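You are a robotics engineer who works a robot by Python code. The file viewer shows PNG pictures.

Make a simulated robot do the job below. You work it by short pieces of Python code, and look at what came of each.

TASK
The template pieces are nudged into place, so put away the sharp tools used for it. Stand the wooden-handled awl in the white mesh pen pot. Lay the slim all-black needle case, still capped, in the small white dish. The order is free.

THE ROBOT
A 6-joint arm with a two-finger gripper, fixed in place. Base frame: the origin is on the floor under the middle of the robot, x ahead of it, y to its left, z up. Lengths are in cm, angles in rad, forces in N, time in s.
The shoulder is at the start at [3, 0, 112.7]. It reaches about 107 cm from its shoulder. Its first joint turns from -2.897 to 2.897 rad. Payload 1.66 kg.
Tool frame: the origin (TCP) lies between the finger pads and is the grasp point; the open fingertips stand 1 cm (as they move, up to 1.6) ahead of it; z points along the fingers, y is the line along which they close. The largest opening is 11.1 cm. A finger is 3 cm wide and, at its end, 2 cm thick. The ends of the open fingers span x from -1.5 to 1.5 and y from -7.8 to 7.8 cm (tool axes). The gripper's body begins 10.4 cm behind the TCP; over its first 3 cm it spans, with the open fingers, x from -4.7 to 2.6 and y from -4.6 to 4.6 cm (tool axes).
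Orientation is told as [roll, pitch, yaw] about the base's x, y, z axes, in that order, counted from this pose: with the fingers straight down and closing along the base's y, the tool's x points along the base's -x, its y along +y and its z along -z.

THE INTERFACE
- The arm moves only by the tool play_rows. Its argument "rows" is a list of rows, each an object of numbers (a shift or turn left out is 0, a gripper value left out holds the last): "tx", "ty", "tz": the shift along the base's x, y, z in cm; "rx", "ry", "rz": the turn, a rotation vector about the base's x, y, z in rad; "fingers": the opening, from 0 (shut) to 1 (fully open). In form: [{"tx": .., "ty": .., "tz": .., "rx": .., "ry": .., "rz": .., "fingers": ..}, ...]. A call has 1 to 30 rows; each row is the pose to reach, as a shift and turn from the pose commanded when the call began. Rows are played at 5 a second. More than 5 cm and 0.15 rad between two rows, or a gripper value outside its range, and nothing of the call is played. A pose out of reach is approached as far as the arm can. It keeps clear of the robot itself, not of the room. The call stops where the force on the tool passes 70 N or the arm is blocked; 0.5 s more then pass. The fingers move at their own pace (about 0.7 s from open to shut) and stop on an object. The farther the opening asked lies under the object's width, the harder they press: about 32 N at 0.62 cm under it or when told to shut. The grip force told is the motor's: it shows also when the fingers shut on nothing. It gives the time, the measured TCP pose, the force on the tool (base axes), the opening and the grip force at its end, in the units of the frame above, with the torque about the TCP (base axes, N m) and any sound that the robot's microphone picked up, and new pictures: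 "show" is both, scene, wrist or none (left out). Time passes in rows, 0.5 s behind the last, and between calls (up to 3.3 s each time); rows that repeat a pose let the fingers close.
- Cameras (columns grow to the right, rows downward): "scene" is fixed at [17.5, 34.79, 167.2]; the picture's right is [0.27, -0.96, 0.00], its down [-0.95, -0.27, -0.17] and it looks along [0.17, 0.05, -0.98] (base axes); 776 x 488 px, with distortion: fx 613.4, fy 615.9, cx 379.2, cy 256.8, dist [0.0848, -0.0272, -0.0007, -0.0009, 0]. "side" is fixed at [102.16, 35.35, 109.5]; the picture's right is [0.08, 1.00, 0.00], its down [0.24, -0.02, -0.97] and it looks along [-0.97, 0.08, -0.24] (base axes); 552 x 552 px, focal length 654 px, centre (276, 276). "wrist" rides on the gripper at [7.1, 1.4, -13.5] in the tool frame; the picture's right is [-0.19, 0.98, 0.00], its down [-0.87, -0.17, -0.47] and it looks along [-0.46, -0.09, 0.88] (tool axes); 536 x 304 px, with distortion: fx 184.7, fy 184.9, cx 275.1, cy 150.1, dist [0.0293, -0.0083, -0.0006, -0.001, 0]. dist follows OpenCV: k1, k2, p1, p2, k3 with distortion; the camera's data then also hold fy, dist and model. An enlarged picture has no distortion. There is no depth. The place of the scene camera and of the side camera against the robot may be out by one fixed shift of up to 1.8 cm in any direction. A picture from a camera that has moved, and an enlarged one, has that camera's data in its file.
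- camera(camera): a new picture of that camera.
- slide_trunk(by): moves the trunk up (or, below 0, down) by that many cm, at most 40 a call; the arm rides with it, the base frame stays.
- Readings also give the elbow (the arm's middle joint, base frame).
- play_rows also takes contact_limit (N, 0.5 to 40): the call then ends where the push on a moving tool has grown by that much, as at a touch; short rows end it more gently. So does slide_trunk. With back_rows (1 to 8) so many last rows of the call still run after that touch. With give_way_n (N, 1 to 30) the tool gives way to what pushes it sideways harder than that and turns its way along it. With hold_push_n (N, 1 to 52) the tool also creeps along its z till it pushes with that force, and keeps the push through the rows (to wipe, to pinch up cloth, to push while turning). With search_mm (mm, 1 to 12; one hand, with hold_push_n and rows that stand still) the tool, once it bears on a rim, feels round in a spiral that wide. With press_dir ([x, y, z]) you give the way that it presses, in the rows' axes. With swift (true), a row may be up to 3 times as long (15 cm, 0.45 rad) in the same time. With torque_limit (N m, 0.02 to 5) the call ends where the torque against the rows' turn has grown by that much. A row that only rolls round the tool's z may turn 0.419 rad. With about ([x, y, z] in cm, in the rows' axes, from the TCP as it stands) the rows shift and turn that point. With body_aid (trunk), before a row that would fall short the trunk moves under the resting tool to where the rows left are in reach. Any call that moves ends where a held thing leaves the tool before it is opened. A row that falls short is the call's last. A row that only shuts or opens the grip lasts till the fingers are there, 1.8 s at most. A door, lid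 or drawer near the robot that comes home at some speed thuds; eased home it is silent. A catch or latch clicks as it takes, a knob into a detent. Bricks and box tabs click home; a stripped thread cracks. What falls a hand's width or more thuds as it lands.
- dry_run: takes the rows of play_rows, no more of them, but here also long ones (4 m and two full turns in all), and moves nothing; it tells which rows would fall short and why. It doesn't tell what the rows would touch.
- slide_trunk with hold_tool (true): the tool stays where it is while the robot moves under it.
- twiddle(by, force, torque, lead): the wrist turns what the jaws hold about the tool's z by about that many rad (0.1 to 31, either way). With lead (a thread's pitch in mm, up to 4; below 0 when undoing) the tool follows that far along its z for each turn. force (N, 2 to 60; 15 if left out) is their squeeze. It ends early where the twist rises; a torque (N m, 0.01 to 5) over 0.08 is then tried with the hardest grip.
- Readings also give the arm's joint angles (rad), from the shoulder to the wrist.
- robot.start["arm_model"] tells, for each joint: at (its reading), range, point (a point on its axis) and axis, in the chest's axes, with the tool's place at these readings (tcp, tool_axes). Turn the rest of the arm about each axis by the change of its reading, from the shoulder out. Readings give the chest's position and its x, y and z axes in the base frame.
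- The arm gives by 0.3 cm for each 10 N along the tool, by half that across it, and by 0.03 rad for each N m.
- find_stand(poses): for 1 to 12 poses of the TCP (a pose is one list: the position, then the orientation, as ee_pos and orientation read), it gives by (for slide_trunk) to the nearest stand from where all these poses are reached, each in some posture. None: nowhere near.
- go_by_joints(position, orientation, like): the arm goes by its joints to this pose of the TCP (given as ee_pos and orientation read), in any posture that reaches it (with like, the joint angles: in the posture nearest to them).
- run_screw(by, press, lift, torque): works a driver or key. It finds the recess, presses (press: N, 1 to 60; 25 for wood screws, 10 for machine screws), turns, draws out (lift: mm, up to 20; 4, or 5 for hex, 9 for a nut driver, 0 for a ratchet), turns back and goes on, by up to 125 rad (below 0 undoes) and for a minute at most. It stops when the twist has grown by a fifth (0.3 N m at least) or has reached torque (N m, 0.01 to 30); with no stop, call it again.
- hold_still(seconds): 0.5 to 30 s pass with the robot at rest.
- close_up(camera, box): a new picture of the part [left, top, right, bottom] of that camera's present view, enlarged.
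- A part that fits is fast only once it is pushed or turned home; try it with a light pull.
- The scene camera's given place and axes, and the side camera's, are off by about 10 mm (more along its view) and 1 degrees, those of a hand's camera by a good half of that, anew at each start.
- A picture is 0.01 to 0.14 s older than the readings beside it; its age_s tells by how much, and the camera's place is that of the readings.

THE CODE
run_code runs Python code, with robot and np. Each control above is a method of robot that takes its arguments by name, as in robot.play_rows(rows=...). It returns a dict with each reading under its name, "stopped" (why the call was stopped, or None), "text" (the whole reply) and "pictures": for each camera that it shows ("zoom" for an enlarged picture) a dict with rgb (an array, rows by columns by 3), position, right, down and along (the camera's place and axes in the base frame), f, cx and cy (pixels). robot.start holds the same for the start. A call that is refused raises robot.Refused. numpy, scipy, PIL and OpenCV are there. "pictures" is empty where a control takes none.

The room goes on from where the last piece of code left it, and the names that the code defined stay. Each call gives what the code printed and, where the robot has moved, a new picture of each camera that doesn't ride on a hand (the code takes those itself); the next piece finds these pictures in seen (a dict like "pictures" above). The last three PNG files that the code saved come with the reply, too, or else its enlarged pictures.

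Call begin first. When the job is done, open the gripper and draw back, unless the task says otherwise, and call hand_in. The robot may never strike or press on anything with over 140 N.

Request:
begin()

```text
The code runs in /workdir/runs/start0.
time: 0.0
ee_pos: [39.08, 22.49, 108.8]
orientation: [0.0, -0.001, 0.002]
ft_force: [-0.1, 0.2, -0.4]
moment: [-0.02, 0.03, -0.01]
finger_gap: 11.09
gripper_force: 0.0
joint angles: [-0.557, 0.059, 0.0, 2.065, 0.0, 1.571, 0.557]
elbow: [4.92, 1.09, 149.97]
trunk travel left (down, up): [-12.5, 46.5]
chest position: [-0.03, -0.01, 112.74]
chest axes: [[1.0, -0.0002, 0.0], [0.0002, 1.0, 0.0], [0.0, 0.0, 1.0]]
at 0 s; pictures: scene, side
```

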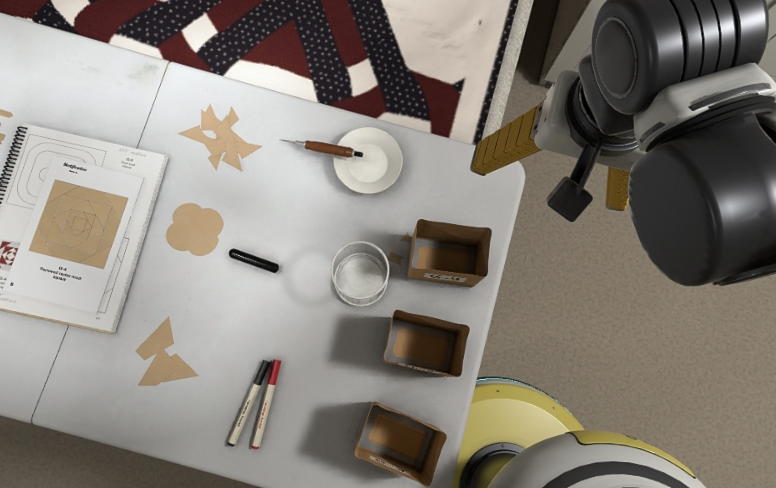

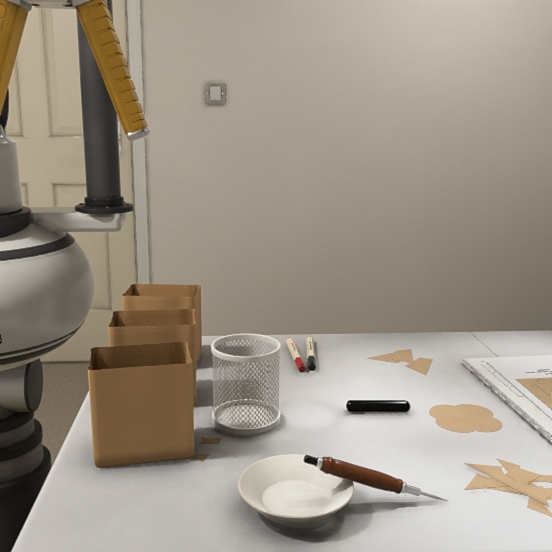

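```python
import json
print(robot.start.keys())
for k,v in robot.start.items():
    if k!='pictures': print(k, v)
for k,p in robot.start['pictures'].items():
    print(k,{a:b for a,b in p.items() if a!='rgb'})
r=robot.close_up(camera='scene',box=[260,110,420,210])
z1=r['pictures']['zoom']
r=robot.close_up(camera='scene',box=[210,220,410,320])
z2=r['pictures']['zoom']
r=robot.close_up(camera='side',box=[200,320,470,552])
z3=r['pictures']['zoom']
for z in (z1,z2,z3): print({a:b for a,b in z.items() if a!='rgb'}, z['rgb'].shape)
```

```text
dict_keys(['stopped', 'text', 'time', 'ee_pos', 'orientation', 'ft_force', 'moment', 'finger_gap', 'gripper_force', 'joint angles', 'elbow', 'trunk travel left (down, up)', 'chest position', 'chest axes', 'pictures', 'arm_model'])
stopped None
text time: 0.0
ee_pos: [39.08, 22.49, 108.8]
orientation: [0.0, -0.001, 0.002]
ft_force: [-0.1, 0.2, -0.4]
moment: [-0.02, 0.03, -0.01]
finger_gap: 11.09
gripper_force: 0.0
joint angles: [-0.557, 0.059, 0.0, 2.065, 0.0, 1.571, 0.557]
elbow: [4.92, 1.09, 149.97]
trunk travel left (down, up): [-12.5, 46.5]
chest position: [-0.03, -0.01, 112.74]
chest axes: [[1.0, -0.0002, 0.0], [0.0002, 1.0, 0.0], [0.0, 0.0, 1.0]]
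time 0.0
ee_pos [39.08, 22.49, 108.8]
orientation [0.0, -0.001, 0.002]
ft_force [-0.1, 0.2, -0.4]
moment [-0.02, 0.03, -0.01]
finger_gap 11.09
gripper_force 0.0
joint angles [-0.557, 0.059, 0.0, 2.065, 0.0, 1.571, 0.557]
elbow [4.92, 1.09, 149.97]
trunk travel left (down, up) [-12.5, 46.5]
chest position [-0.03, -0.01, 112.74]
chest axes [[1.0, -0.0002, 0.0], [0.0002, 1.0, 0.0], [0.0, 0.0, 1.0]]
arm_model {'at': [-0.55728, 0.05952, 0.0, 2.06507, 0.0, 1.5708, 0.55763], 'range': [[-2.86234, 2.86234], [-0.90757, 1.46608], [0.0, 0.0], [0.48869, 2.9147], [-2.86234, 2.86234], [-2.00713, 2.00713], [-3.00197, 3.00197]], 'point': [[3.0, 0.0, -16.75], [3.0, 0.0, 0.0], [3.57, 0.35, 11.21], [4.89, 1.18, 37.37], [30.71, 17.27, 20.98], [39.2, 22.56, 20.98], [39.2, 22.56, 14.48]], 'axis': [[0.0, 0.0, -1.0], [0.0, 0.0, 0.0], [0.0, 0.0, 0.0], [0.0, 0.0, 0.0], [0.8487, 0.5289, 0.0], [-0.5289, 0.8487, 0.0], [0.0001, 0.0, -1.0]], 'slides': [False, False, False, False, False, False, False], 'tcp': [39.2, 22.56, -4.01], 'tool_axes': [[-1.0, 0.0002, -0.0001], [0.0002, 1.0, 0.0], [0.0001, 0.0, -1.0]]}
scene {'position': array([ 17.5 ,  34.79, 167.2 ]), 'right': array([ 0.2713, -0.9625,  0.    ]), 'down': array([-0.9477, -0.2671, -0.1746]), 'along': array([ 0.1681,  0.0474, -0.9846]), 'f': 613.4, 'cx': 379.2, 'cy': 256.8, 'fy': 615.9, 'dist': array([ 0.0848, -0.0272, -0.0007, -0.0009,  0.    ]), 'model': 'radial', 'age_s': 0.071}
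wrist {'position': array([ 32.23,  24.01, 122.19]), 'right': array([ 0.1888,  0.982 , -0.0011]), 'down': array([ 0.8655, -0.1659,  0.4728]), 'along': array([ 0.464 , -0.0901, -0.8812]), 'f': 184.7, 'cx': 275.1, 'cy': 150.1, 'fy': 184.9, 'dist': array([ 0.0293, -0.0083, -0.0006, -0.001 ,  0.    ]), 'model': 'radial', 'age_s': 0.067}
side {'position': array([102.16,  35.35, 109.5 ]), 'right': array([0.0836, 0.9965, 0.    ]), 'down': array([ 0.2366, -0.0199, -0.9714]), 'along': array([-0.968 ,  0.0812, -0.2375]), 'f': 653.6, 'cx': 276.0, 'cy': 276.0, 'age_s': 0.076}
{'position': array([ 17.5 ,  34.79, 167.2 ]), 'right': array([ 0.2713, -0.9625,  0.    ]), 'down': array([-0.9477, -0.2671, -0.1746]), 'along': array([ 0.1681,  0.0474, -0.9846]), 'f': 2984.6, 'cx': 577.5, 'cy': 710.2, 'age_s': 0.071} (487, 776, 3)
{'position': array([ 17.5 ,  34.79, 167.2 ]), 'right': array([ 0.2713, -0.9625,  0.    ]), 'down': array([-0.9477, -0.2671, -0.1746]), 'along': array([ 0.1681,  0.0474, -0.9846]), 'f': 2394.0, 'cx': 655.6, 'cy': 192.2, 'age_s': 0.071} (487, 776, 3)
{'position': array([102.16,  35.35, 109.5 ]), 'right': array([0.0836, 0.9965, 0.    ]), 'down': array([ 0.2366, -0.0199, -0.9714]), 'along': array([-0.968 ,  0.0812, -0.2375]), 'f': 1336.3, 'cx': 155.4, 'cy': -12.3, 'age_s': 0.076} (552, 552, 3)
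at 0 s; pictures: 002_zoom.png, 003_zoom.png, 004_zoom.png
```

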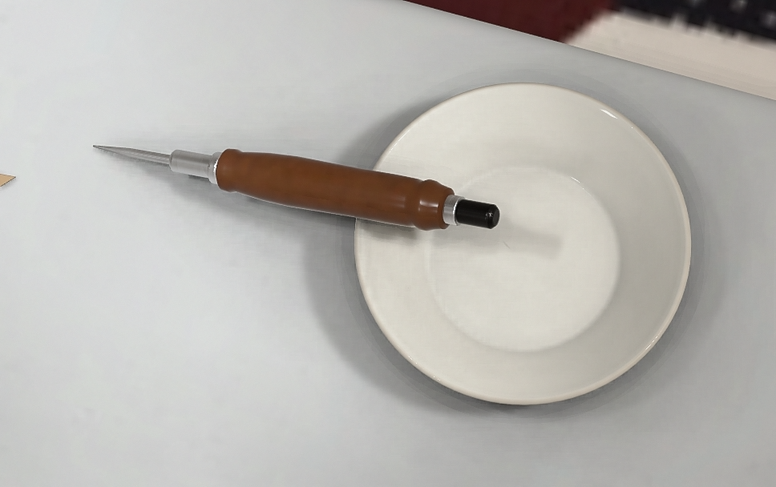

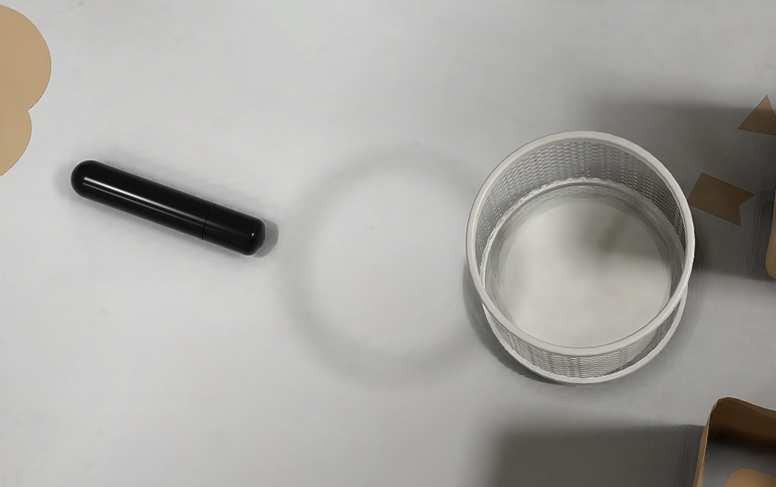

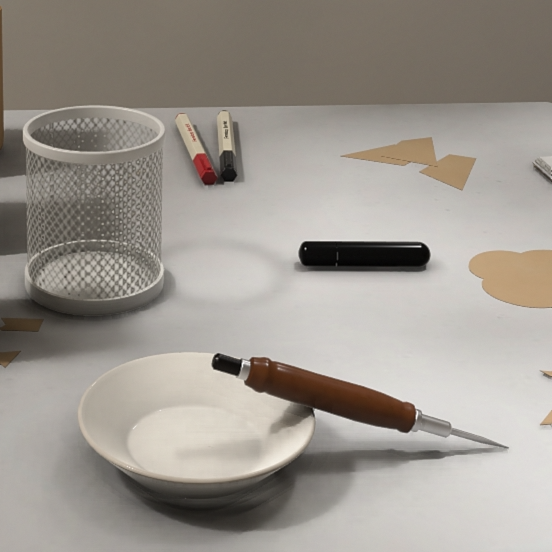

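```python
import cv2
from PIL import Image
from scipy.spatial.transform import Rotation as Rot
def ray(p,u,v):
    if 'dist' in p and p.get('dist') is not None:
        K=np.array([[p['f'],0,p['cx']],[0,p.get('fy',p['f']),p['cy']],[0,0,1.]])
        x,y=cv2.undistortPoints(np.array([[[u,v]]],float),K,np.array(p['dist'],float))[0,0]
    else:
        x=(u-p['cx'])/p['f']; y=(v-p['cy'])/p['f']
    d=np.array(p['right'])*x+np.array(p['down'])*y+np.array(p['along'])
    return np.array(p['position'],float), d/np.linalg.norm(d)
def tri(*rays):
    A=np.zeros((3,3));b=np.zeros(3)
    for o,d in rays:
        M=np.eye(3)-np.outer(d,d);A+=M;b+=M@o
    x=np.linalg.solve(A,b)
    return x,[float(np.linalg.norm(np.cross(x-o,d))) for o,d in rays]
def onz(p,u,v,z):
    o,d=ray(p,u,v); return o+d*(z-o[2])/d[2]
def proj(p,X):
    X=np.atleast_2d(np.array(X,float))-np.array(p['position'])
    c=np.stack([X@p['right'],X@p['down'],X@p['along']],1)
    if 'dist' in p:
        K=np.array([[p['f'],0,p['cx']],[0,p.get('fy',p['f']),p['cy']],[0,0,1.]])
        return cv2.projectPoints(c,np.zeros(3),np.zeros(3),K,np.array(p['dist'],float))[0][:,0]
    return np.stack([p['f']*c[:,0]/c[:,2]+p['cx'],p['f']*c[:,1]/c[:,2]+p['cy']],1)
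np.set_printoptions(precision=2,suppress=True)
print('tip',tri(ray(z1,94,146),ray(z3,508,447)))
print('butt',tri(ray(z1,497,216),ray(z3,213,361)))
print('wood front',tri(ray(z1,220,169),ray(z3,414,418)))
print('wood back',tri(ray(z1,449,206),ray(z3,250,372)))
print('case L',tri(ray(z2,72,174),ray(z3,431,254)))
print('case R',tri(ray(z2,264,240),ray(z3,298,253)))
print('pot top',tri(ray(z2,581,243),ray(z3,94,131)))
print('pot bottom',tri(ray(z2,585,280),ray(z3,96,281)))
print('dish rim c',tri(ray(z1,523,243),ray(z3,197,415)))
print('dish bottom c',tri(ray(z1,524,258),ray(z3,196,445)))
w=robot.start['pictures']['wrist']
Image.fromarray(w['rgb']).resize((1072,608),Image.LANCZOS).save('w.png')
```

```text
tip (array([47.03, 58.33, 73.35]), [1.4658761914044722, 1.4658761914044727])
butt (array([46.88, 44.18, 78.36]), [1.5355082008792473, 1.5355082008792402])
wood front (array([46.92, 53.71, 75.04]), [1.4777770865606432, 1.4777770865606388])
wood back (array([46.96, 45.84, 77.77]), [1.4817175583889095, 1.4817175583888793])
case L (array([27.55, 60.15, 74.22]), [1.4617929912605039, 1.4617929912604952])
case R (array([27.16, 51.97, 74.36]), [1.538510715019193, 1.5385107150192041])
pot top (array([29.32, 39.39, 83.31]), [1.4834119264794579, 1.4834119264794505])
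pot bottom (array([29.28, 39.46, 73.89]), [1.5376194457508632, 1.537619445750864])
dish rim c (array([47.13, 43.44, 75.75]), [1.545847357578781, 1.5458473575788045])
dish bottom c (array([47.16, 43.42, 74.21]), [1.5655233312646044, 1.5655233312646133])
at 0 s; pictures: w.png
```

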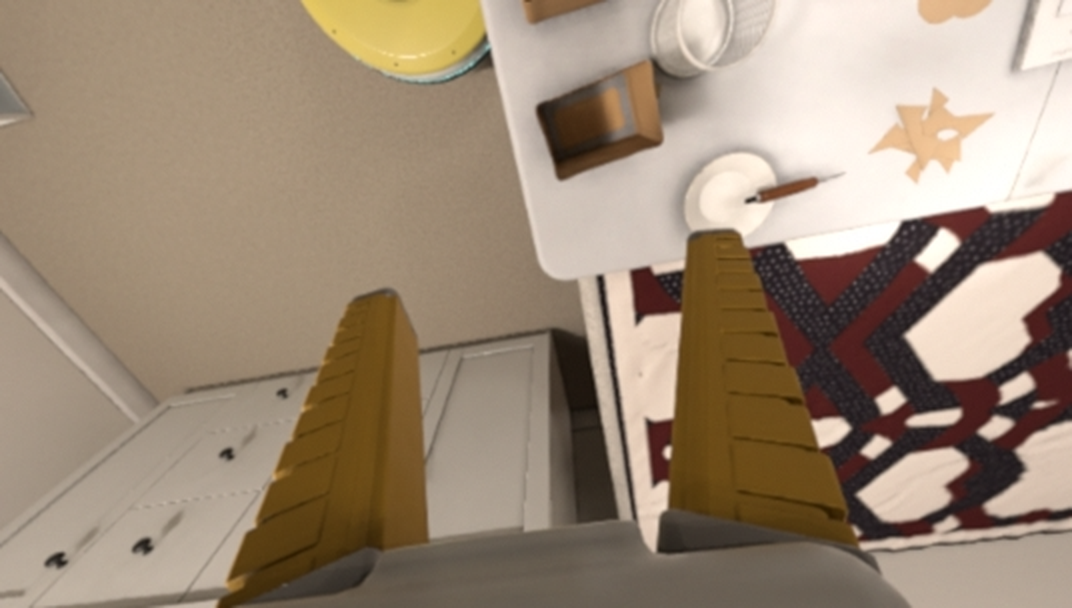

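```python
R0=np.diag([-1.,1,-1])
def Rof(o): return Rot.from_euler('xyz',o).as_matrix()@R0
def eul(R): return Rot.from_matrix(R@R0.T).as_euler('xyz')
def Rx(a): return Rot.from_rotvec([a,0,0]).as_matrix()
def Ry(a): return Rot.from_rotvec([0,a,0]).as_matrix()
def Rz(a): return Rot.from_rotvec([0,0,a]).as_matrix()
S={'p':np.array(robot.start['ee_pos'],float),'R':Rof(robot.start['orientation']),'last':robot.start}
def mkrows(p,R,step=3.0,astep=0.1,fingers=None,n=None):
    dp=np.array(p,float)-S['p']; rv=Rot.from_matrix(R@S['R'].T).as_rotvec()
    if n is None: n=max(1,int(np.ceil(max(np.linalg.norm(dp)/step,np.linalg.norm(rv)/astep))))
    rows=[]
    for i in range(1,n+1):
        t=i/n; d=dict(zip(['tx','ty','tz','rx','ry','rz'],[float(x) for x in list(dp*t)+list(rv*t)]))
        if fingers is not None: d['fingers']=float(fingers)
        rows.append(d)
    return rows
def rep(r):
    print('t',r['time'],'pos',r['ee_pos'],'ori',r['orientation'],'F',r['ft_force'],'M',r['moment'],'gap',r['finger_gap'],'gf',r['gripper_force'],'stop',r['stopped'])
    for l in r['text'].split('\n'):
        if 'sound' in l.lower() or 'heard' in l.lower() or 'short' in l.lower(): print('  !!',l)
def move(p=None,R=None,step=3.0,astep=0.1,fingers=None,hold=1,**kw):
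    p=S['p'].copy() if p is None else np.array(p,float); R=S['R'].copy() if R is None else R
    rows=mkrows(p,R,step,astep,fingers)
    if len(rows)+hold>30:
        pm=(p+S['p'])/2; Rm=Rot.from_rotvec(Rot.from_matrix(R@S['R'].T).as_rotvec()/2).as_matrix()@S['R']
        r=move(pm,Rm,step,astep,fingers,0,**kw)
        if r['stopped']: return r
        return move(p,R,step,astep,fingers,hold,**kw)
    rows+= [rows[-1]]*hold
    r=robot.play_rows(rows=rows,**kw)
    if r['stopped']:
        S['p']=np.array(r['ee_pos'],float);S['R']=Rof(r['orientation'])
    else:
        S['p']=p;S['R']=R
    S['last']=r; rep(r); return r
def dry(p,R):
    rows=mkrows(p,R,step=6,astep=0.2)
    return robot.dry_run(rows=rows)['text']
for yaw in (-np.pi/2,np.pi/2):
    print(yaw, dry([47,50,78],Rx(0.6)@Rz(yaw)@R0))
    print(yaw, dry([29,40,85],Rx(-0.6)@Rz(yaw)@R0))
    print(yaw, dry([27,56,75],Rz(yaw)@R0))
```

```text
-1.5707963267948966 every row is in reach
-1.5707963267948966 would fall short: row 9 (row 9: joint 5 at its end (1 is at the shoulder); short by 2.7 cm and 0.157 rad; no clear posture reaches the last pose from here; it does with the tool turned by [0.192, 0.157, -0.105] rad about the base axes; with body_aid the robot looks for a place from which the rows are in reach)
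-1.5707963267948966 every row is in reach
1.5707963267948966 every row is in reach
1.5707963267948966 would fall short: row 8, 9 (row 8: joint 5 at its end (1 is at the shoulder); short by 0.9 cm and 0.07 rad; no clear posture reaches the last pose from here; it does with the tool turned by [0.0, -0.209, 0.14] rad about the base axes; with body_aid the robot looks for a place from which the rows are in reach)
1.5707963267948966 every row is in reach
at 0 s; pictures: scene, side
```

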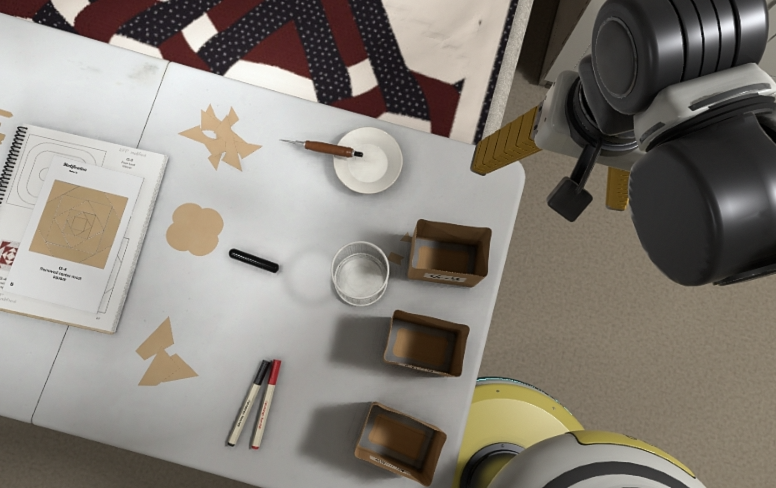

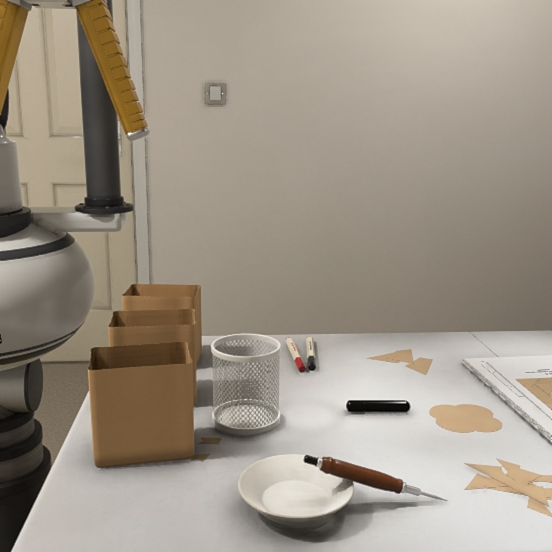

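```python
views={}
def snap(name,cams=('wrist',)):
    out={}
    for c in cams:
        r=robot.camera(camera=c); out[c]=r['pictures'][c]
    out['pos']=np.array(S['last']['ee_pos']);out['R']=Rof(S['last']['orientation'])
    views[name]=out; return out
def zoom(cam,box,fn=None):
    r=robot.close_up(camera=cam,box=[int(b) for b in box]); z=r['pictures']['zoom']
    z['pos']=np.array(S['last']['ee_pos']);z['R']=Rof(S['last']['orientation'])
    if fn: Image.fromarray(z['rgb']).save(fn)
    return z
move([38,48,106],R0)
move([36,50,96],R0,hold=2)
v=snap('a',('wrist','scene','side'))
Image.fromarray(v['wrist']['rgb']).resize((1608,912),Image.LANCZOS).save('w.png')
print({a:b for a,b in v['wrist'].items() if a!='rgb'})
```

```text
t 2.5 pos [38.14, 48.09, 105.77] ori [-0.002, -0.001, 0.002] F [0.7, 0.5, 0.2] M [-0.01, -0.03, -0.04] gap 11.09 gf 0.1 stop None
t 3.8 pos [36.18, 49.84, 95.86] ori [0.0, -0.001, 0.002] F [0.1, -0.4, 0.4] M [0.0, -0.03, -0.01] gap 11.09 gf 0.0 stop None
{'position': array([ 29.03,  51.22, 109.55]), 'right': array([ 0.19,  0.98, -0.  ]), 'down': array([ 0.86, -0.17,  0.47]), 'along': array([ 0.46, -0.09, -0.88]), 'f': 184.7, 'cx': 275.1, 'cy': 150.1, 'fy': 184.9, 'dist': array([ 0.03, -0.01, -0.  , -0.  ,  0.  ]), 'model': 'radial', 'age_s': 0.09}
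at 4 s; pictures: scene, side, w.png
```

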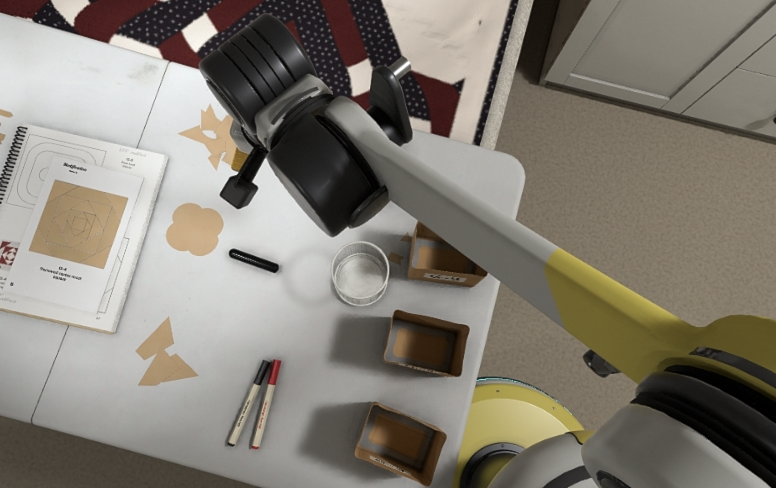

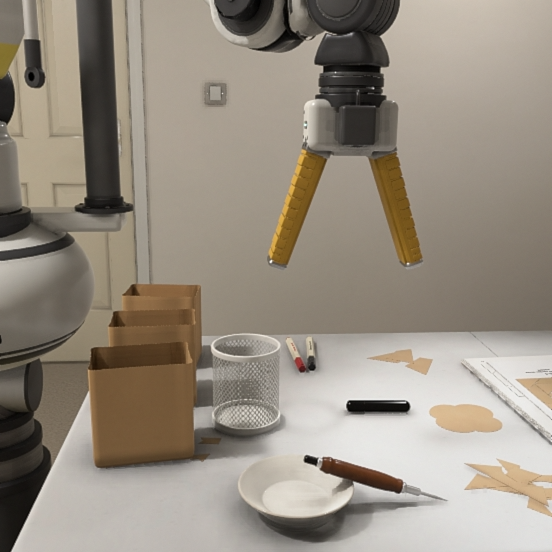

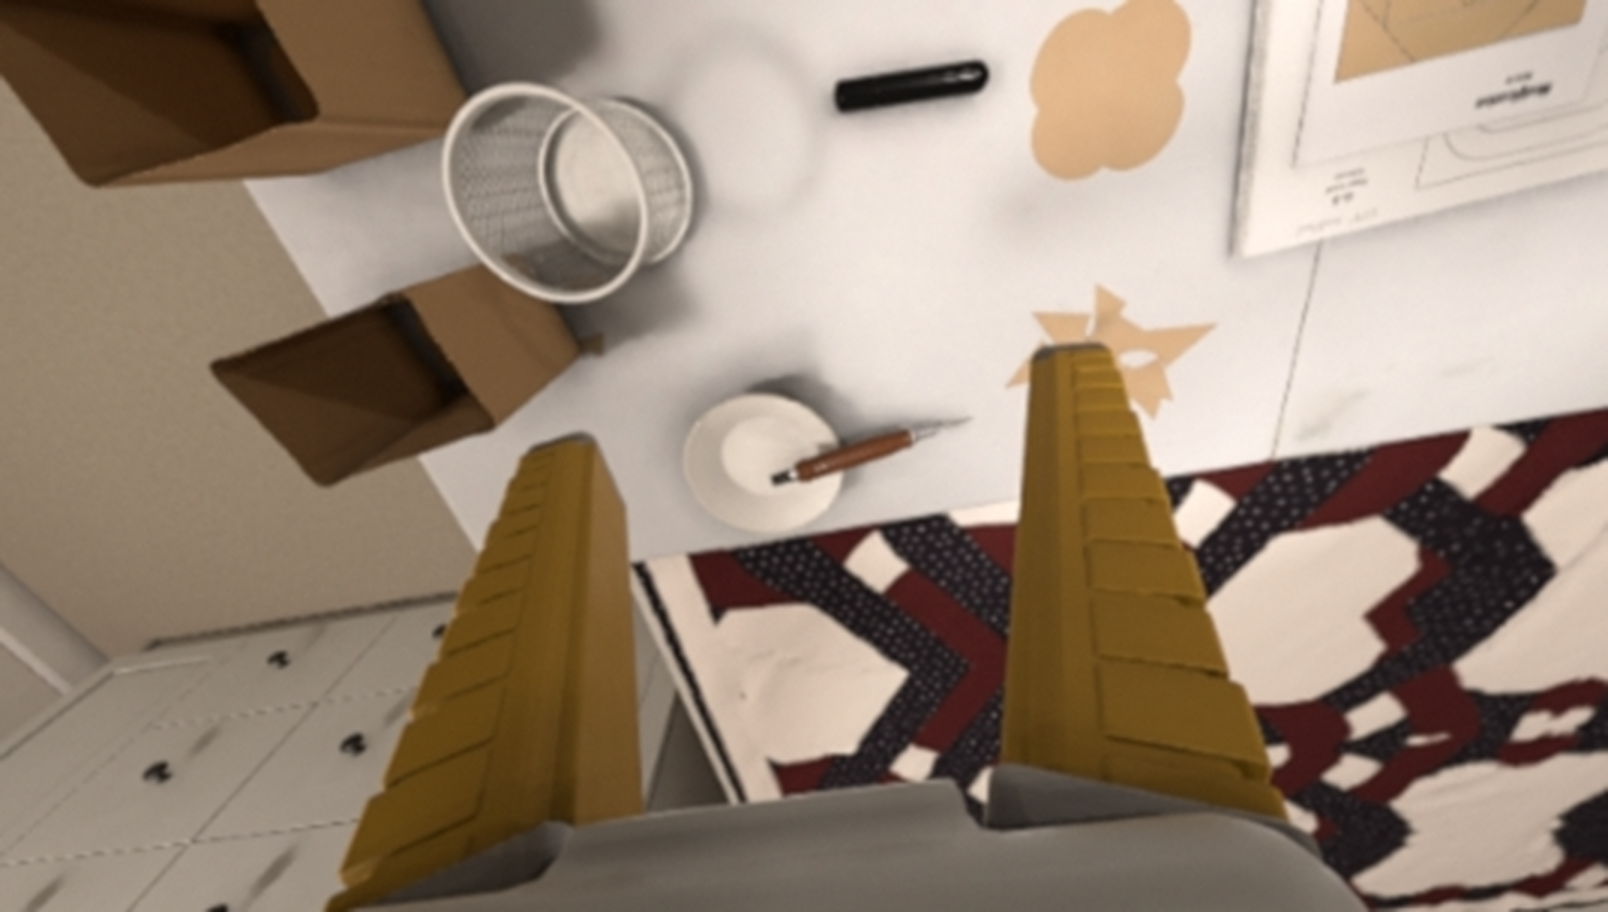

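```python
za=zoom('wrist',[200,80,420,204],'za.png')
zb=zoom('wrist',[135,0,355,124],'zb.png')
zs=zoom('side',[250,120,450,320],'zs.png')
print(za['rgb'].shape, {a:b for a,b in za.items() if a!='rgb'})
```

```text
(306, 536, 3) {'position': array([ 29.03,  51.22, 109.55]), 'right': array([ 0.19,  0.98, -0.  ]), 'down': array([ 0.86, -0.17,  0.47]), 'along': array([ 0.46, -0.09, -0.88]), 'f': 454.6, 'cx': 183.6, 'cy': 172.6, 'age_s': 0.09, 'pos': array([36.18, 49.84, 95.86]), 'R': array([[-1., -0.,  0.],
       [-0.,  1.,  0.],
       [-0.,  0., -1.]])}
at 4 s; pictures: za.png, zb.png, zs.png
```

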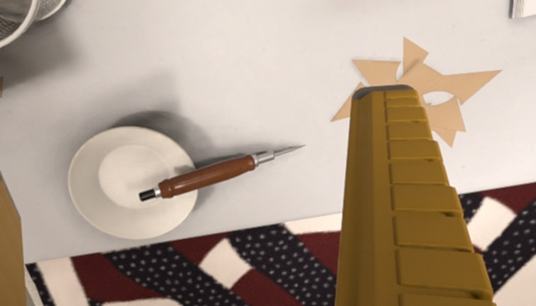

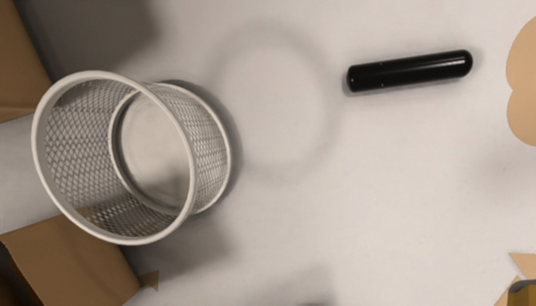

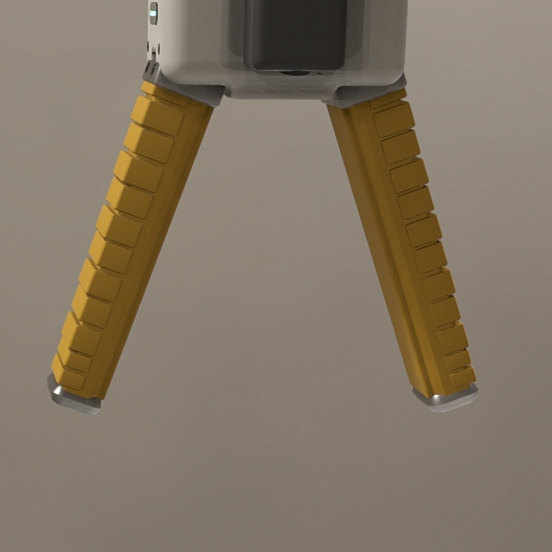

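```python
move([36,50,96],R0,fingers=0.13,hold=5)
zs2=zoom('side',[250,120,450,320],'zs2.png')
move([38,52,94],Rz(-np.pi/2)@R0,fingers=1.0,hold=3)
v=snap('b',('wrist','scene','side'))
Image.fromarray(v['wrist']['rgb']).resize((1608,912),Image.LANCZOS).save('w.png')
```

```text
t 6.0 pos [36.14, 50.06, 95.9] ori [0.0, -0.001, 0.002] F [0.1, -0.1, -0.2] M [0.04, 0.02, -0.03] gap 1.56 gf 2.0 stop None
t 9.9 pos [38.33, 52.12, 93.96] ori [-0.003, 0.001, -1.57] F [-0.5, -0.4, 0.6] M [-0.01, 0.0, -0.04] gap 11.07 gf 0.2 stop None
at 10 s; pictures: scene, side, zs2.png, w.png
```

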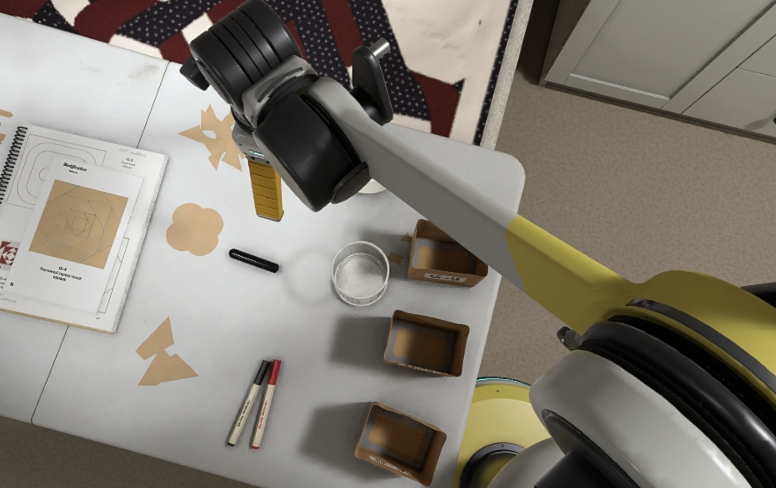

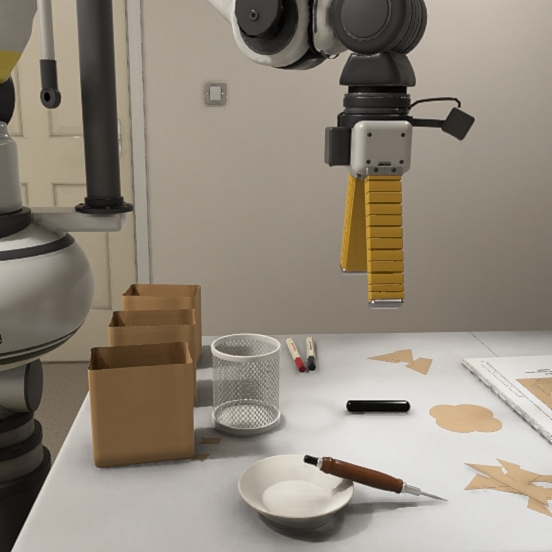

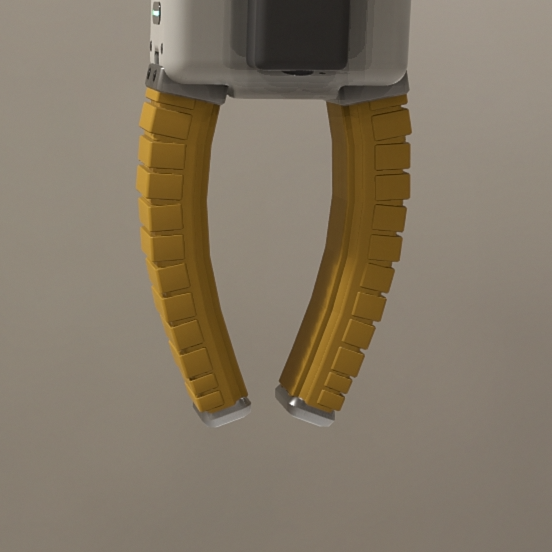

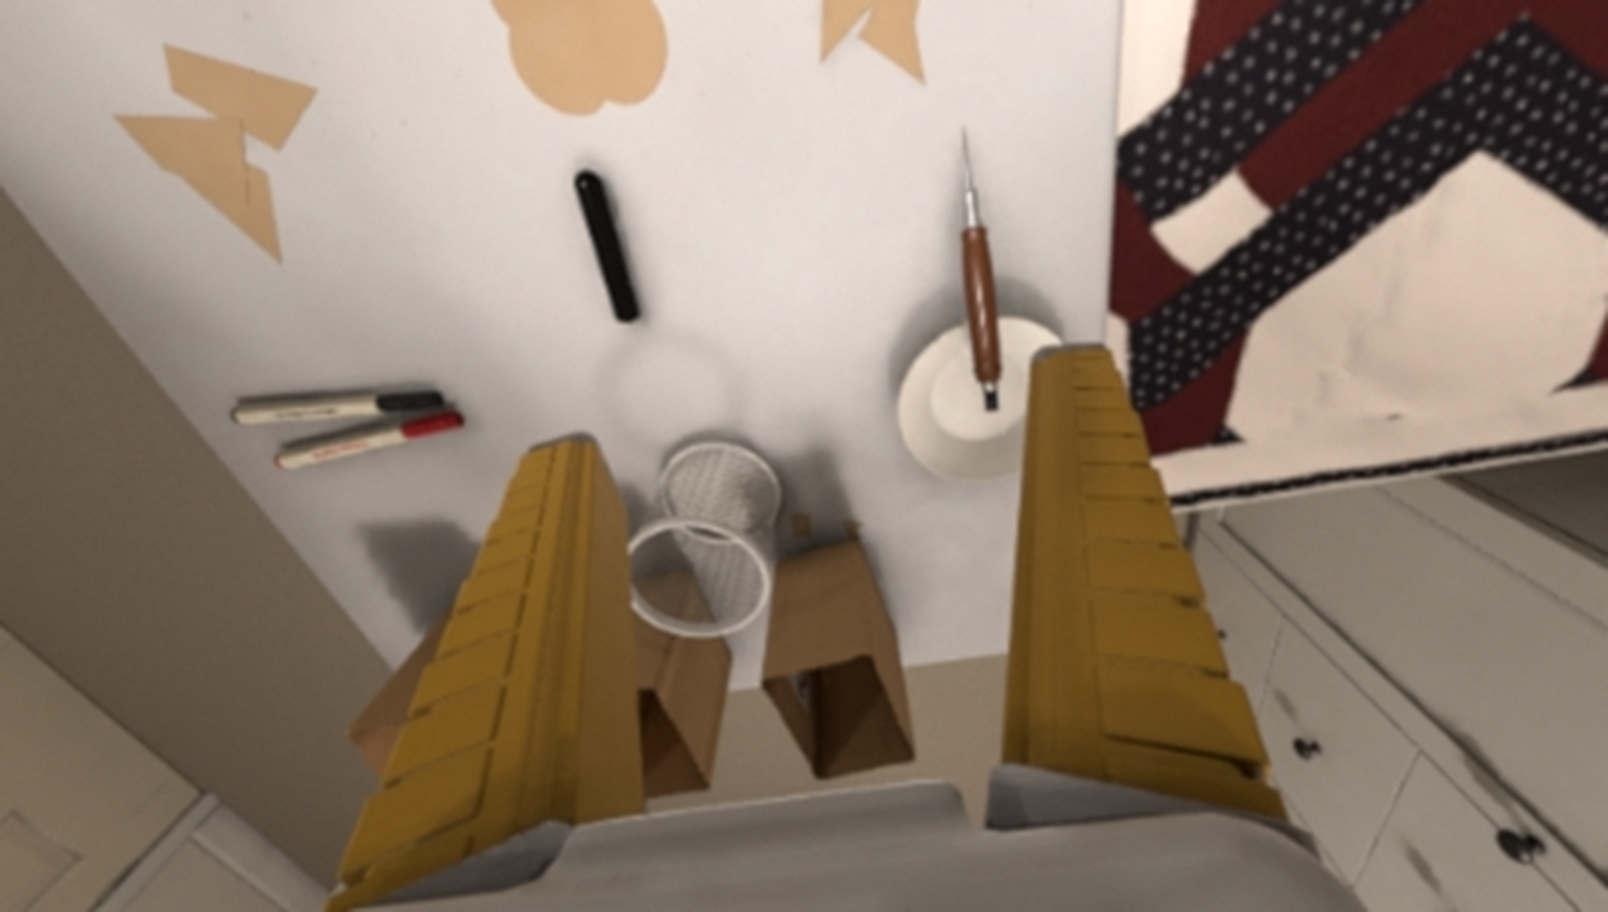

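```python
zc=zoom('wrist',[170,0,390,170],'zc.png')
zd=zoom('wrist',[20,0,240,124],'zd.png')
ze=zoom('wrist',[170,120,330,230],'ze.png')
print(zc['rgb'].shape)
```

```text
(306, 536, 3)
at 10 s; pictures: zc.png, zd.png, ze.png
```

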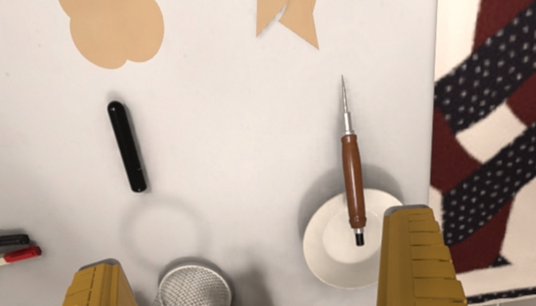

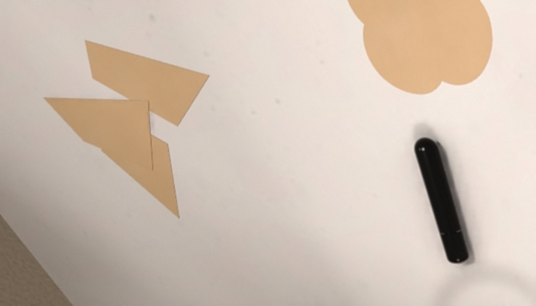

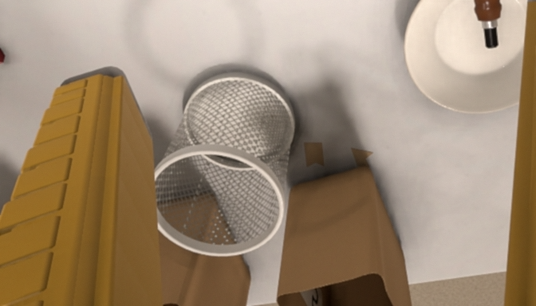

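```python
print('tip',tri(ray(za,305,145),ray(zc,342,74)))
print('butt',tri(ray(za,140,196),ray(zc,360,245)))
print('caseL',tri(ray(zb,472,61),ray(zc,114,101)))
print('caseR',tri(ray(zb,348,79),ray(zc,140,191)))
move([38,54,96],Rz(0)@R0,hold=0)
move([38,56,94],Rz(np.pi/2)@R0,hold=3)
v=snap('c',('wrist','scene','side'))
Image.fromarray(v['wrist']['rgb']).resize((1608,912),Image.LANCZOS).save('w.png')
print(S['last']['joint angles'])
```

```text
tip (array([47.1 , 58.73, 73.51]), [0.39252144041263254, 0.3925214404126395])
butt (array([46.73, 44.4 , 78.11]), [0.35161626656697176, 0.3516162665669675])
caseL (array([27.1 , 60.53, 74.28]), [0.3064486516492247, 0.30644865164921464])
caseR (array([26.51, 52.49, 74.19]), [0.333664638424358, 0.33366463842435234])
t 13.6 pos [38.16, 54.02, 95.98] ori [0.001, 0.004, -0.004] F [-0.4, 0.6, 1.0] M [0.0, -0.04, 0.0] gap 11.07 gf 0.1 stop None
t 17.5 pos [38.13, 56.09, 93.94] ori [-0.001, -0.003, 1.569] F [-0.2, -0.7, -0.4] M [0.0, 0.01, -0.03] gap 11.07 gf 0.0 stop None
[-1.012, 0.824, 0.0, 2.164, 0.0, 1.569, -0.559]
at 18 s; pictures: scene, side, w.png
```

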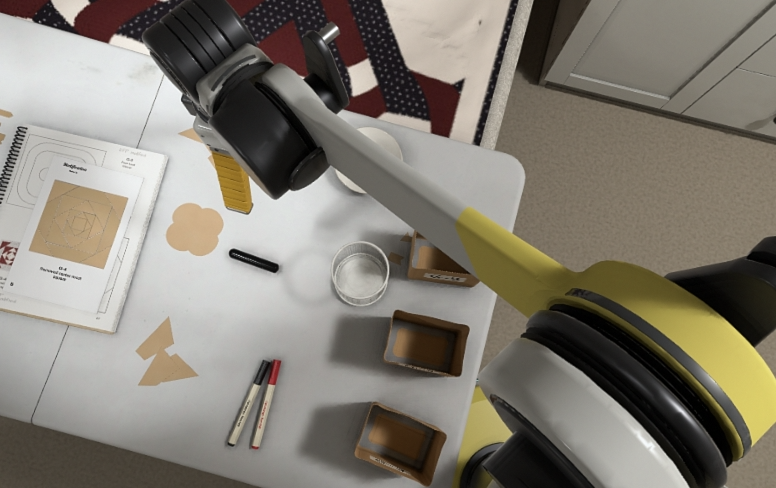

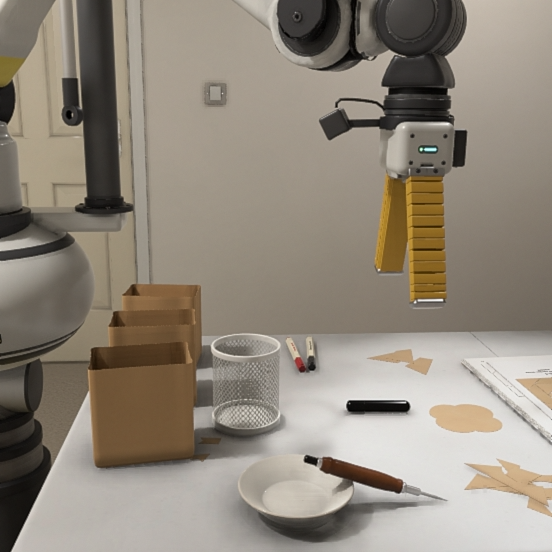

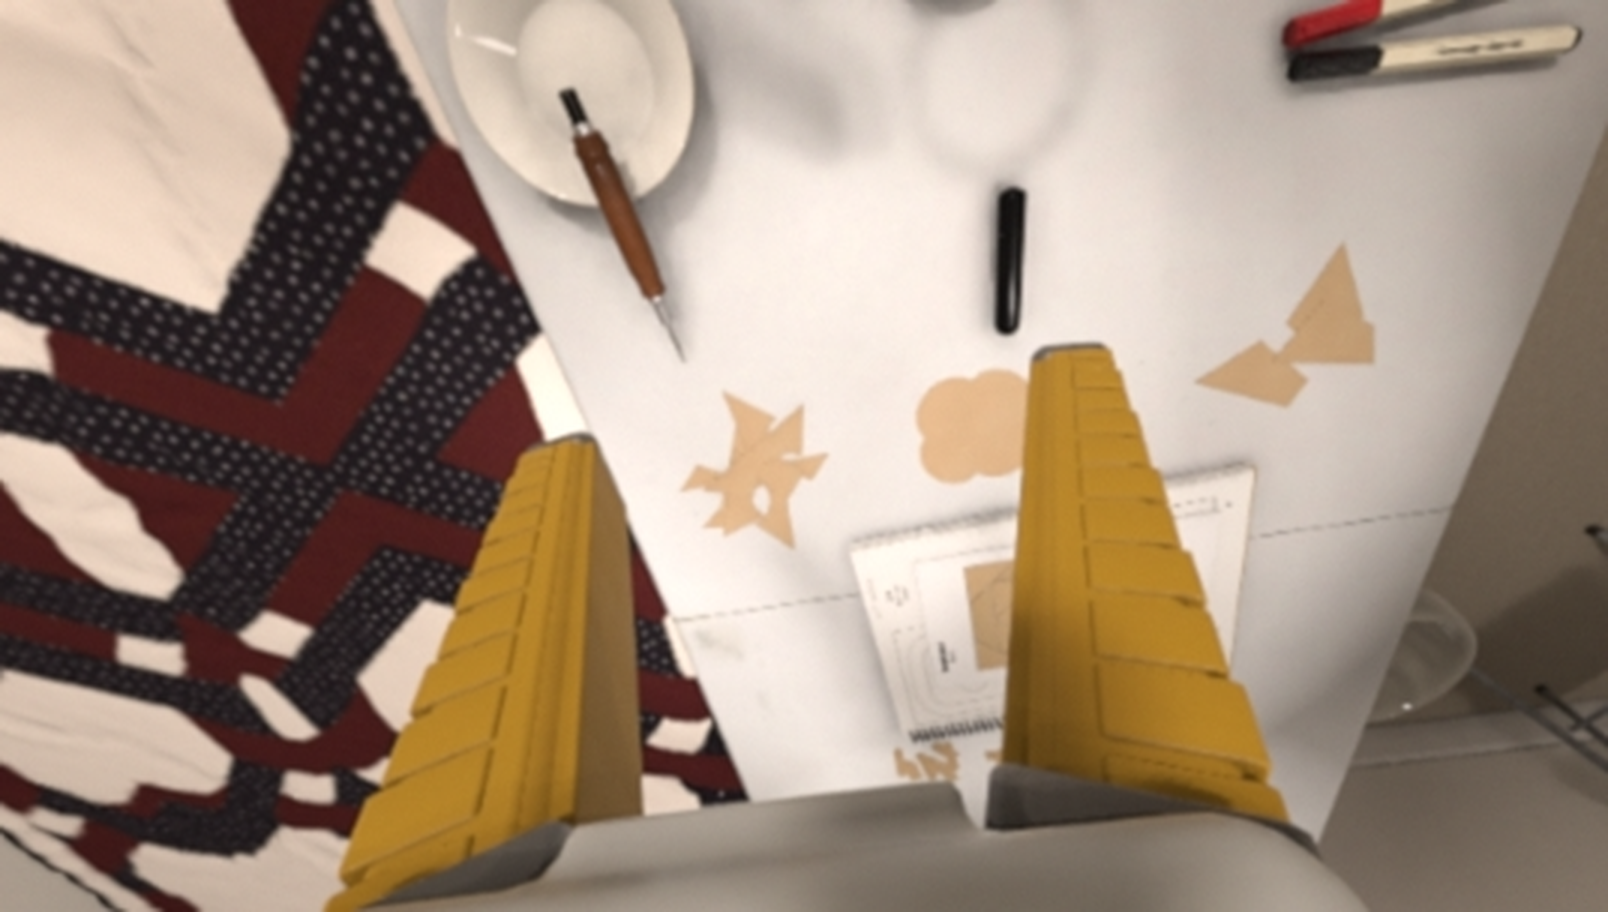

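```python
zf=zoom('wrist',[140,15,380,190],'zf.png')
zg=zoom('wrist',[300,40,500,153],'zg.png')
zh=zoom('side',[330,140,490,320],'zh.png')
```

```text
at 18 s; pictures: zf.png, zg.png, zh.png
```

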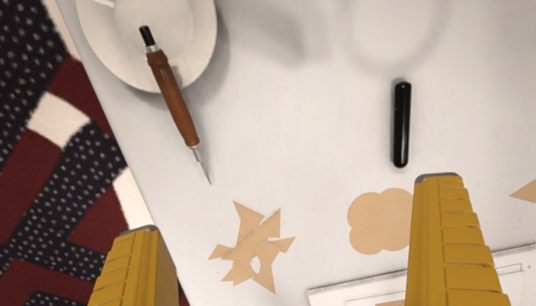

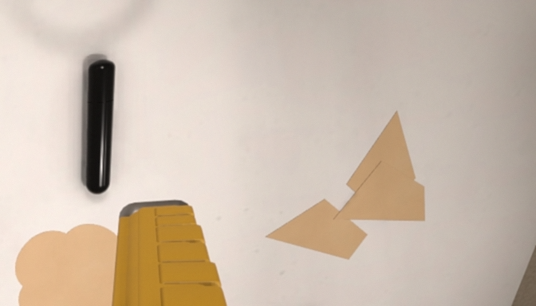

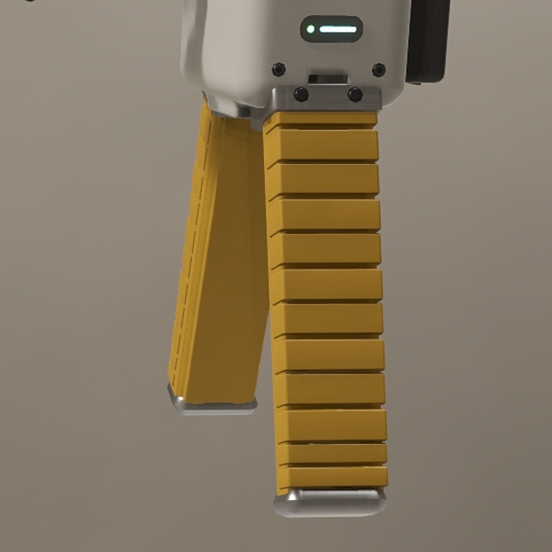

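```python
zi=zoom('scene',[100,300,300,400],'zi.png')
zj=zoom('side',[340,330,552,540],'zj.png')
s0=robot.start['pictures']['scene']
Image.fromarray(s0['rgb'][90:190,160:320]).resize((960,600),Image.BICUBIC).save('zk.png')
```

```text
at 18 s; pictures: zi.png, zj.png, zk.png
```

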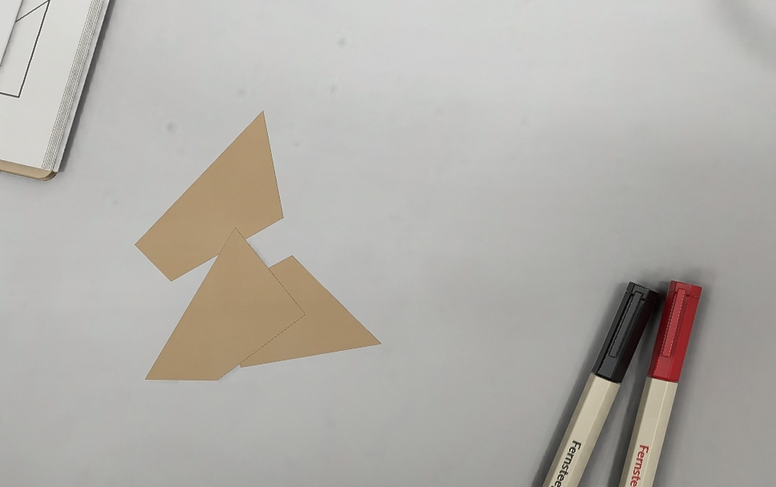

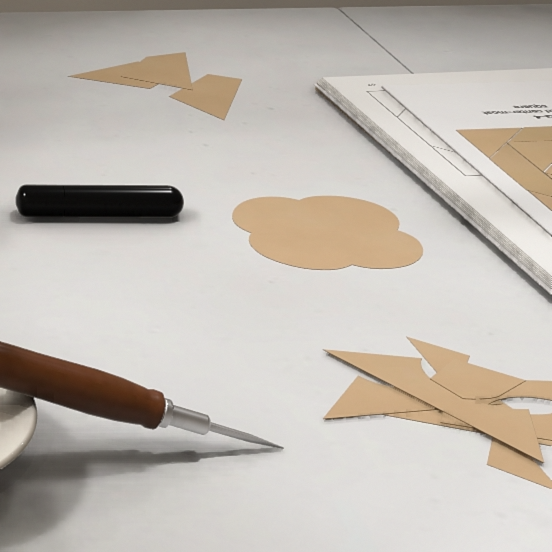

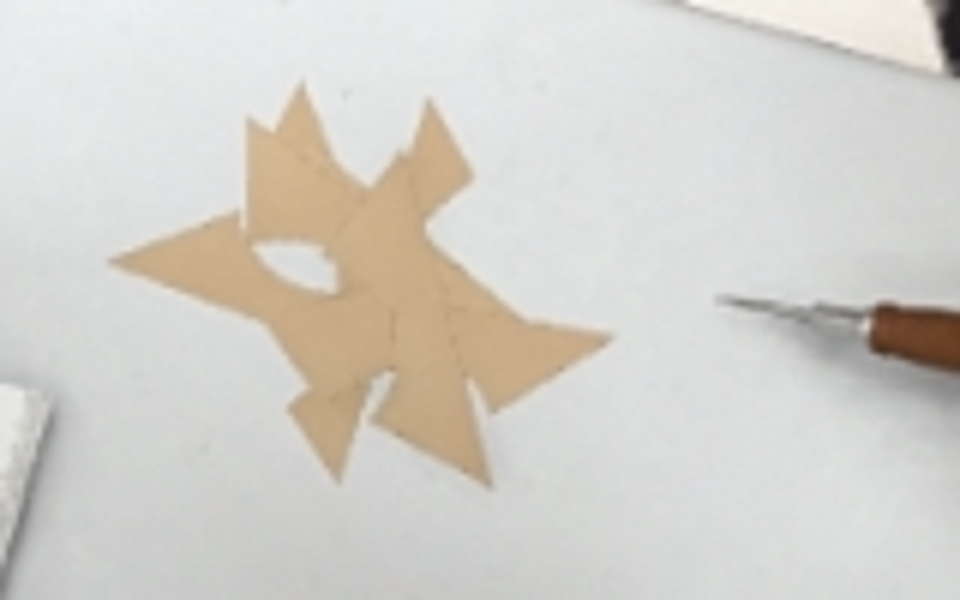

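```python
from scipy.optimize import least_squares
def k2s(u,v): return (160+(u+.5)/6-.5, 90+(v+.5)/6-.5)
obs={
'A':[('sc',s0,*k2s(615,337)),('si',zj,324,418),('w',zf,233,200),('w',zc,319,50),('w',za,331,122)],
'B':[('sc',s0,*k2s(492,490)),('si',zj,323,350),('w',zf,281,207),('w',zc,256,38),('w',za,351,59)],
'C':[('sc',s0,*k2s(340,486)),('si',zj,406,337),('w',zf,296,237),('w',za,403,36)],
'D':[('sc',s0,*k2s(107,262)),('w',zf,275,294),('w',za,502,70)],
'T1':[('sc',zi,263,110),('si',zj,224,120),('w',zg,265,237),('w',zd,210,75)],
'T2':[('sc',zi,382,344),('si',zj,68,76),('w',zg,397,110),('w',zd,179,218)],
'T3':[('sc',zi,145,380),('si',zj,185,52),('w',zg,425,221),('w',zd,43,97)],
'T4':[('sc',zi,135,244),('si',zj,242,79),('w',zg,349,260),('w',zd,85,40)],
'tip':[('sc',z1,94,146),('si',z3,508,447),('w',za,305,145),('w',zc,342,74),('w',zf,211,185)],
'butt':[('sc',z1,497,216),('si',z3,213,361),('w',za,140,196),('w',zc,360,245),('w',zf,143,27)],
'caseL':[('sc',z2,72,174),('si',z3,431,254),('w',zb,472,61),('w',zd,423,138),('w',zg,97,193)],
'caseR':[('sc',z2,264,240),('si',z3,298,253),('w',zb,348,79),('w',zd,459,263),('w',zg,102,59)],
}
CAL={'sc':np.zeros(6),'si':np.zeros(6),'w':np.zeros(6)}
def corr(kind,p,cal=None):
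    c=(cal or CAL)[kind]
    M=np.stack([p['right'],p['down'],p['along']],1)
    M2=M@Rot.from_rotvec(c[3:]).as_matrix()
    q=dict(p); q['position']=np.array(p['position'])+M@c[:3]; q['right'],q['down'],q['along']=M2.T
    return q
def fit(obs):
    names=list(obs)
    x0=np.concatenate([np.zeros(18)]+[tri(*[ray(p,u,v) for k,p,u,v in obs[n]])[0] for n in names])
    def res(x):
        cal={'sc':x[:6],'si':x[6:12],'w':x[12:18]}; out=[]
        for i,n in enumerate(names):
            X=x[18+3*i:21+3*i]
            for k,p,u,v in obs[n]:
                q=corr(k,p,cal); e=(proj(q,X)[0]-[u,v])/q['f']*np.linalg.norm(X-q['position'])
                out+=list(e/(0.12 if k=='w' else 0.06))
        out+=list(x[:3]/1.5)+list(x[3:6]/0.015)+list(x[6:9]/1.5)+list(x[9:12]/0.015)+list(x[12:15]/0.5)+list(x[15:18]/0.01)
        zt=[x[18+3*names.index(n)+2] for n in ('T1','T2','T3','T4','A','C','D')]
        out+=list((np.array(zt)-np.mean(zt))/0.1)
        return np.array(out)
    s=least_squares(res,x0,loss='soft_l1')
    x=s.x; CAL.update({'sc':x[:6],'si':x[6:12],'w':x[12:18]})
    cov=np.linalg.inv(s.jac.T@s.jac); sd=np.sqrt(np.diag(cov))
    print('rms',np.sqrt(np.mean(s.fun**2)), 'max',np.abs(s.fun).max())
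    for k in CAL: print(k,CAL[k][:3],np.degrees(CAL[k][3:]))
    P={n:x[18+3*i:21+3*i] for i,n in enumerate(names)}
    for i,n in enumerate(names): print(n,P[n],sd[18+3*i:21+3*i])
    return P
P=fit(obs)
print('finger tips in side zs2 pred',proj(corr('si',zs2),zs2['pos']+[0,0,-1.6]),proj(corr('si',zs2),zs2['pos']))
print('zs pred',proj(corr('si',zs),zs['pos']+[0,0,-1.0]))
print('zh pred',proj(corr('si',zh),[zh['pos']+[6.7,0,-1.0],zh['pos']+[-6.7,0,-1.0]]))
def T2(a,b): return tri(ray(corr('sc',a[0]),*a[1:]),ray(corr('si',b[0]),*b[1:]))
print('wood front',T2((z1,220,169),(z3,414,418)))
print('wood back',T2((z1,449,206),(z3,250,372)))
print('pot top',T2((z2,581,243),(z3,94,131)))
print('pot bottom',T2((z2,585,280),(z3,96,281)))
print('dish rim c',T2((z1,523,243),(z3,197,415)))
print('dish bottom c',T2((z1,524,258),(z3,196,445)))
```

```text
rms 0.47153556315401063 max 1.4061718761370303
sc [-0.27  1.6  -1.36] [ 0.61  0.77 -0.32]
si [2.11 0.01 0.29] [ 0.19 -0.27 -1.05]
w [ 0.13 -0.04  0.06] [-0.04  0.53 -0.16]
A [45.35 61.15 73.8 ] [0.11 0.11 0.59]
B [40.37 62.92 73.82] [0.08 0.11 0.59]
C [39.36 66.86 73.76] [0.1  0.15 0.59]
D [43.49 74.65 73.79] [0.16 0.24 0.6 ]
T1 [15.58 66.28 73.77] [0.25 0.19 0.6 ]
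T2 [ 8.41 59.01 73.75] [0.31 0.19 0.6 ]
T3 [ 4.7  67.13 73.79] [0.35 0.25 0.6 ]
T4 [ 9.39 69.24 73.8 ] [0.31 0.24 0.6 ]
tip [47.13 58.92 73.76] [0.12 0.1  0.59]
butt [46.86 44.79 78.45] [0.13 0.12 0.57]
caseL [27.32 60.64 74.43] [0.12 0.11 0.59]
caseR [26.84 52.52 74.44] [0.12 0.08 0.59]
finger tips in side zs2 pred [[266.18 409.63]] [[267.96 368.26]]
zs pred [[261.24 395.43]]
zh pred [[327.31 501.52]
 [218.67 401.13]]
wood front (array([46.98, 54.3 , 75.34]), [0.025621053874589194, 0.025621053874581138])
wood back (array([46.97, 46.44, 77.91]), [0.05392233612362511, 0.05392233612363535])
pot top (array([28.89, 39.85, 83.22]), [0.00771012014705238, 0.007710120147048739])
pot bottom (array([28.95, 39.94, 73.83]), [0.07117234515370788, 0.07117234515371325])
dish rim c (array([47.13, 44.03, 75.87]), [0.041582834803036095, 0.04158283480303158])
dish bottom c (array([47.16, 44.02, 74.34]), [0.04457580931373029, 0.04457580931372872])
at 18 s; pictures: none, as the robot has not moved
```

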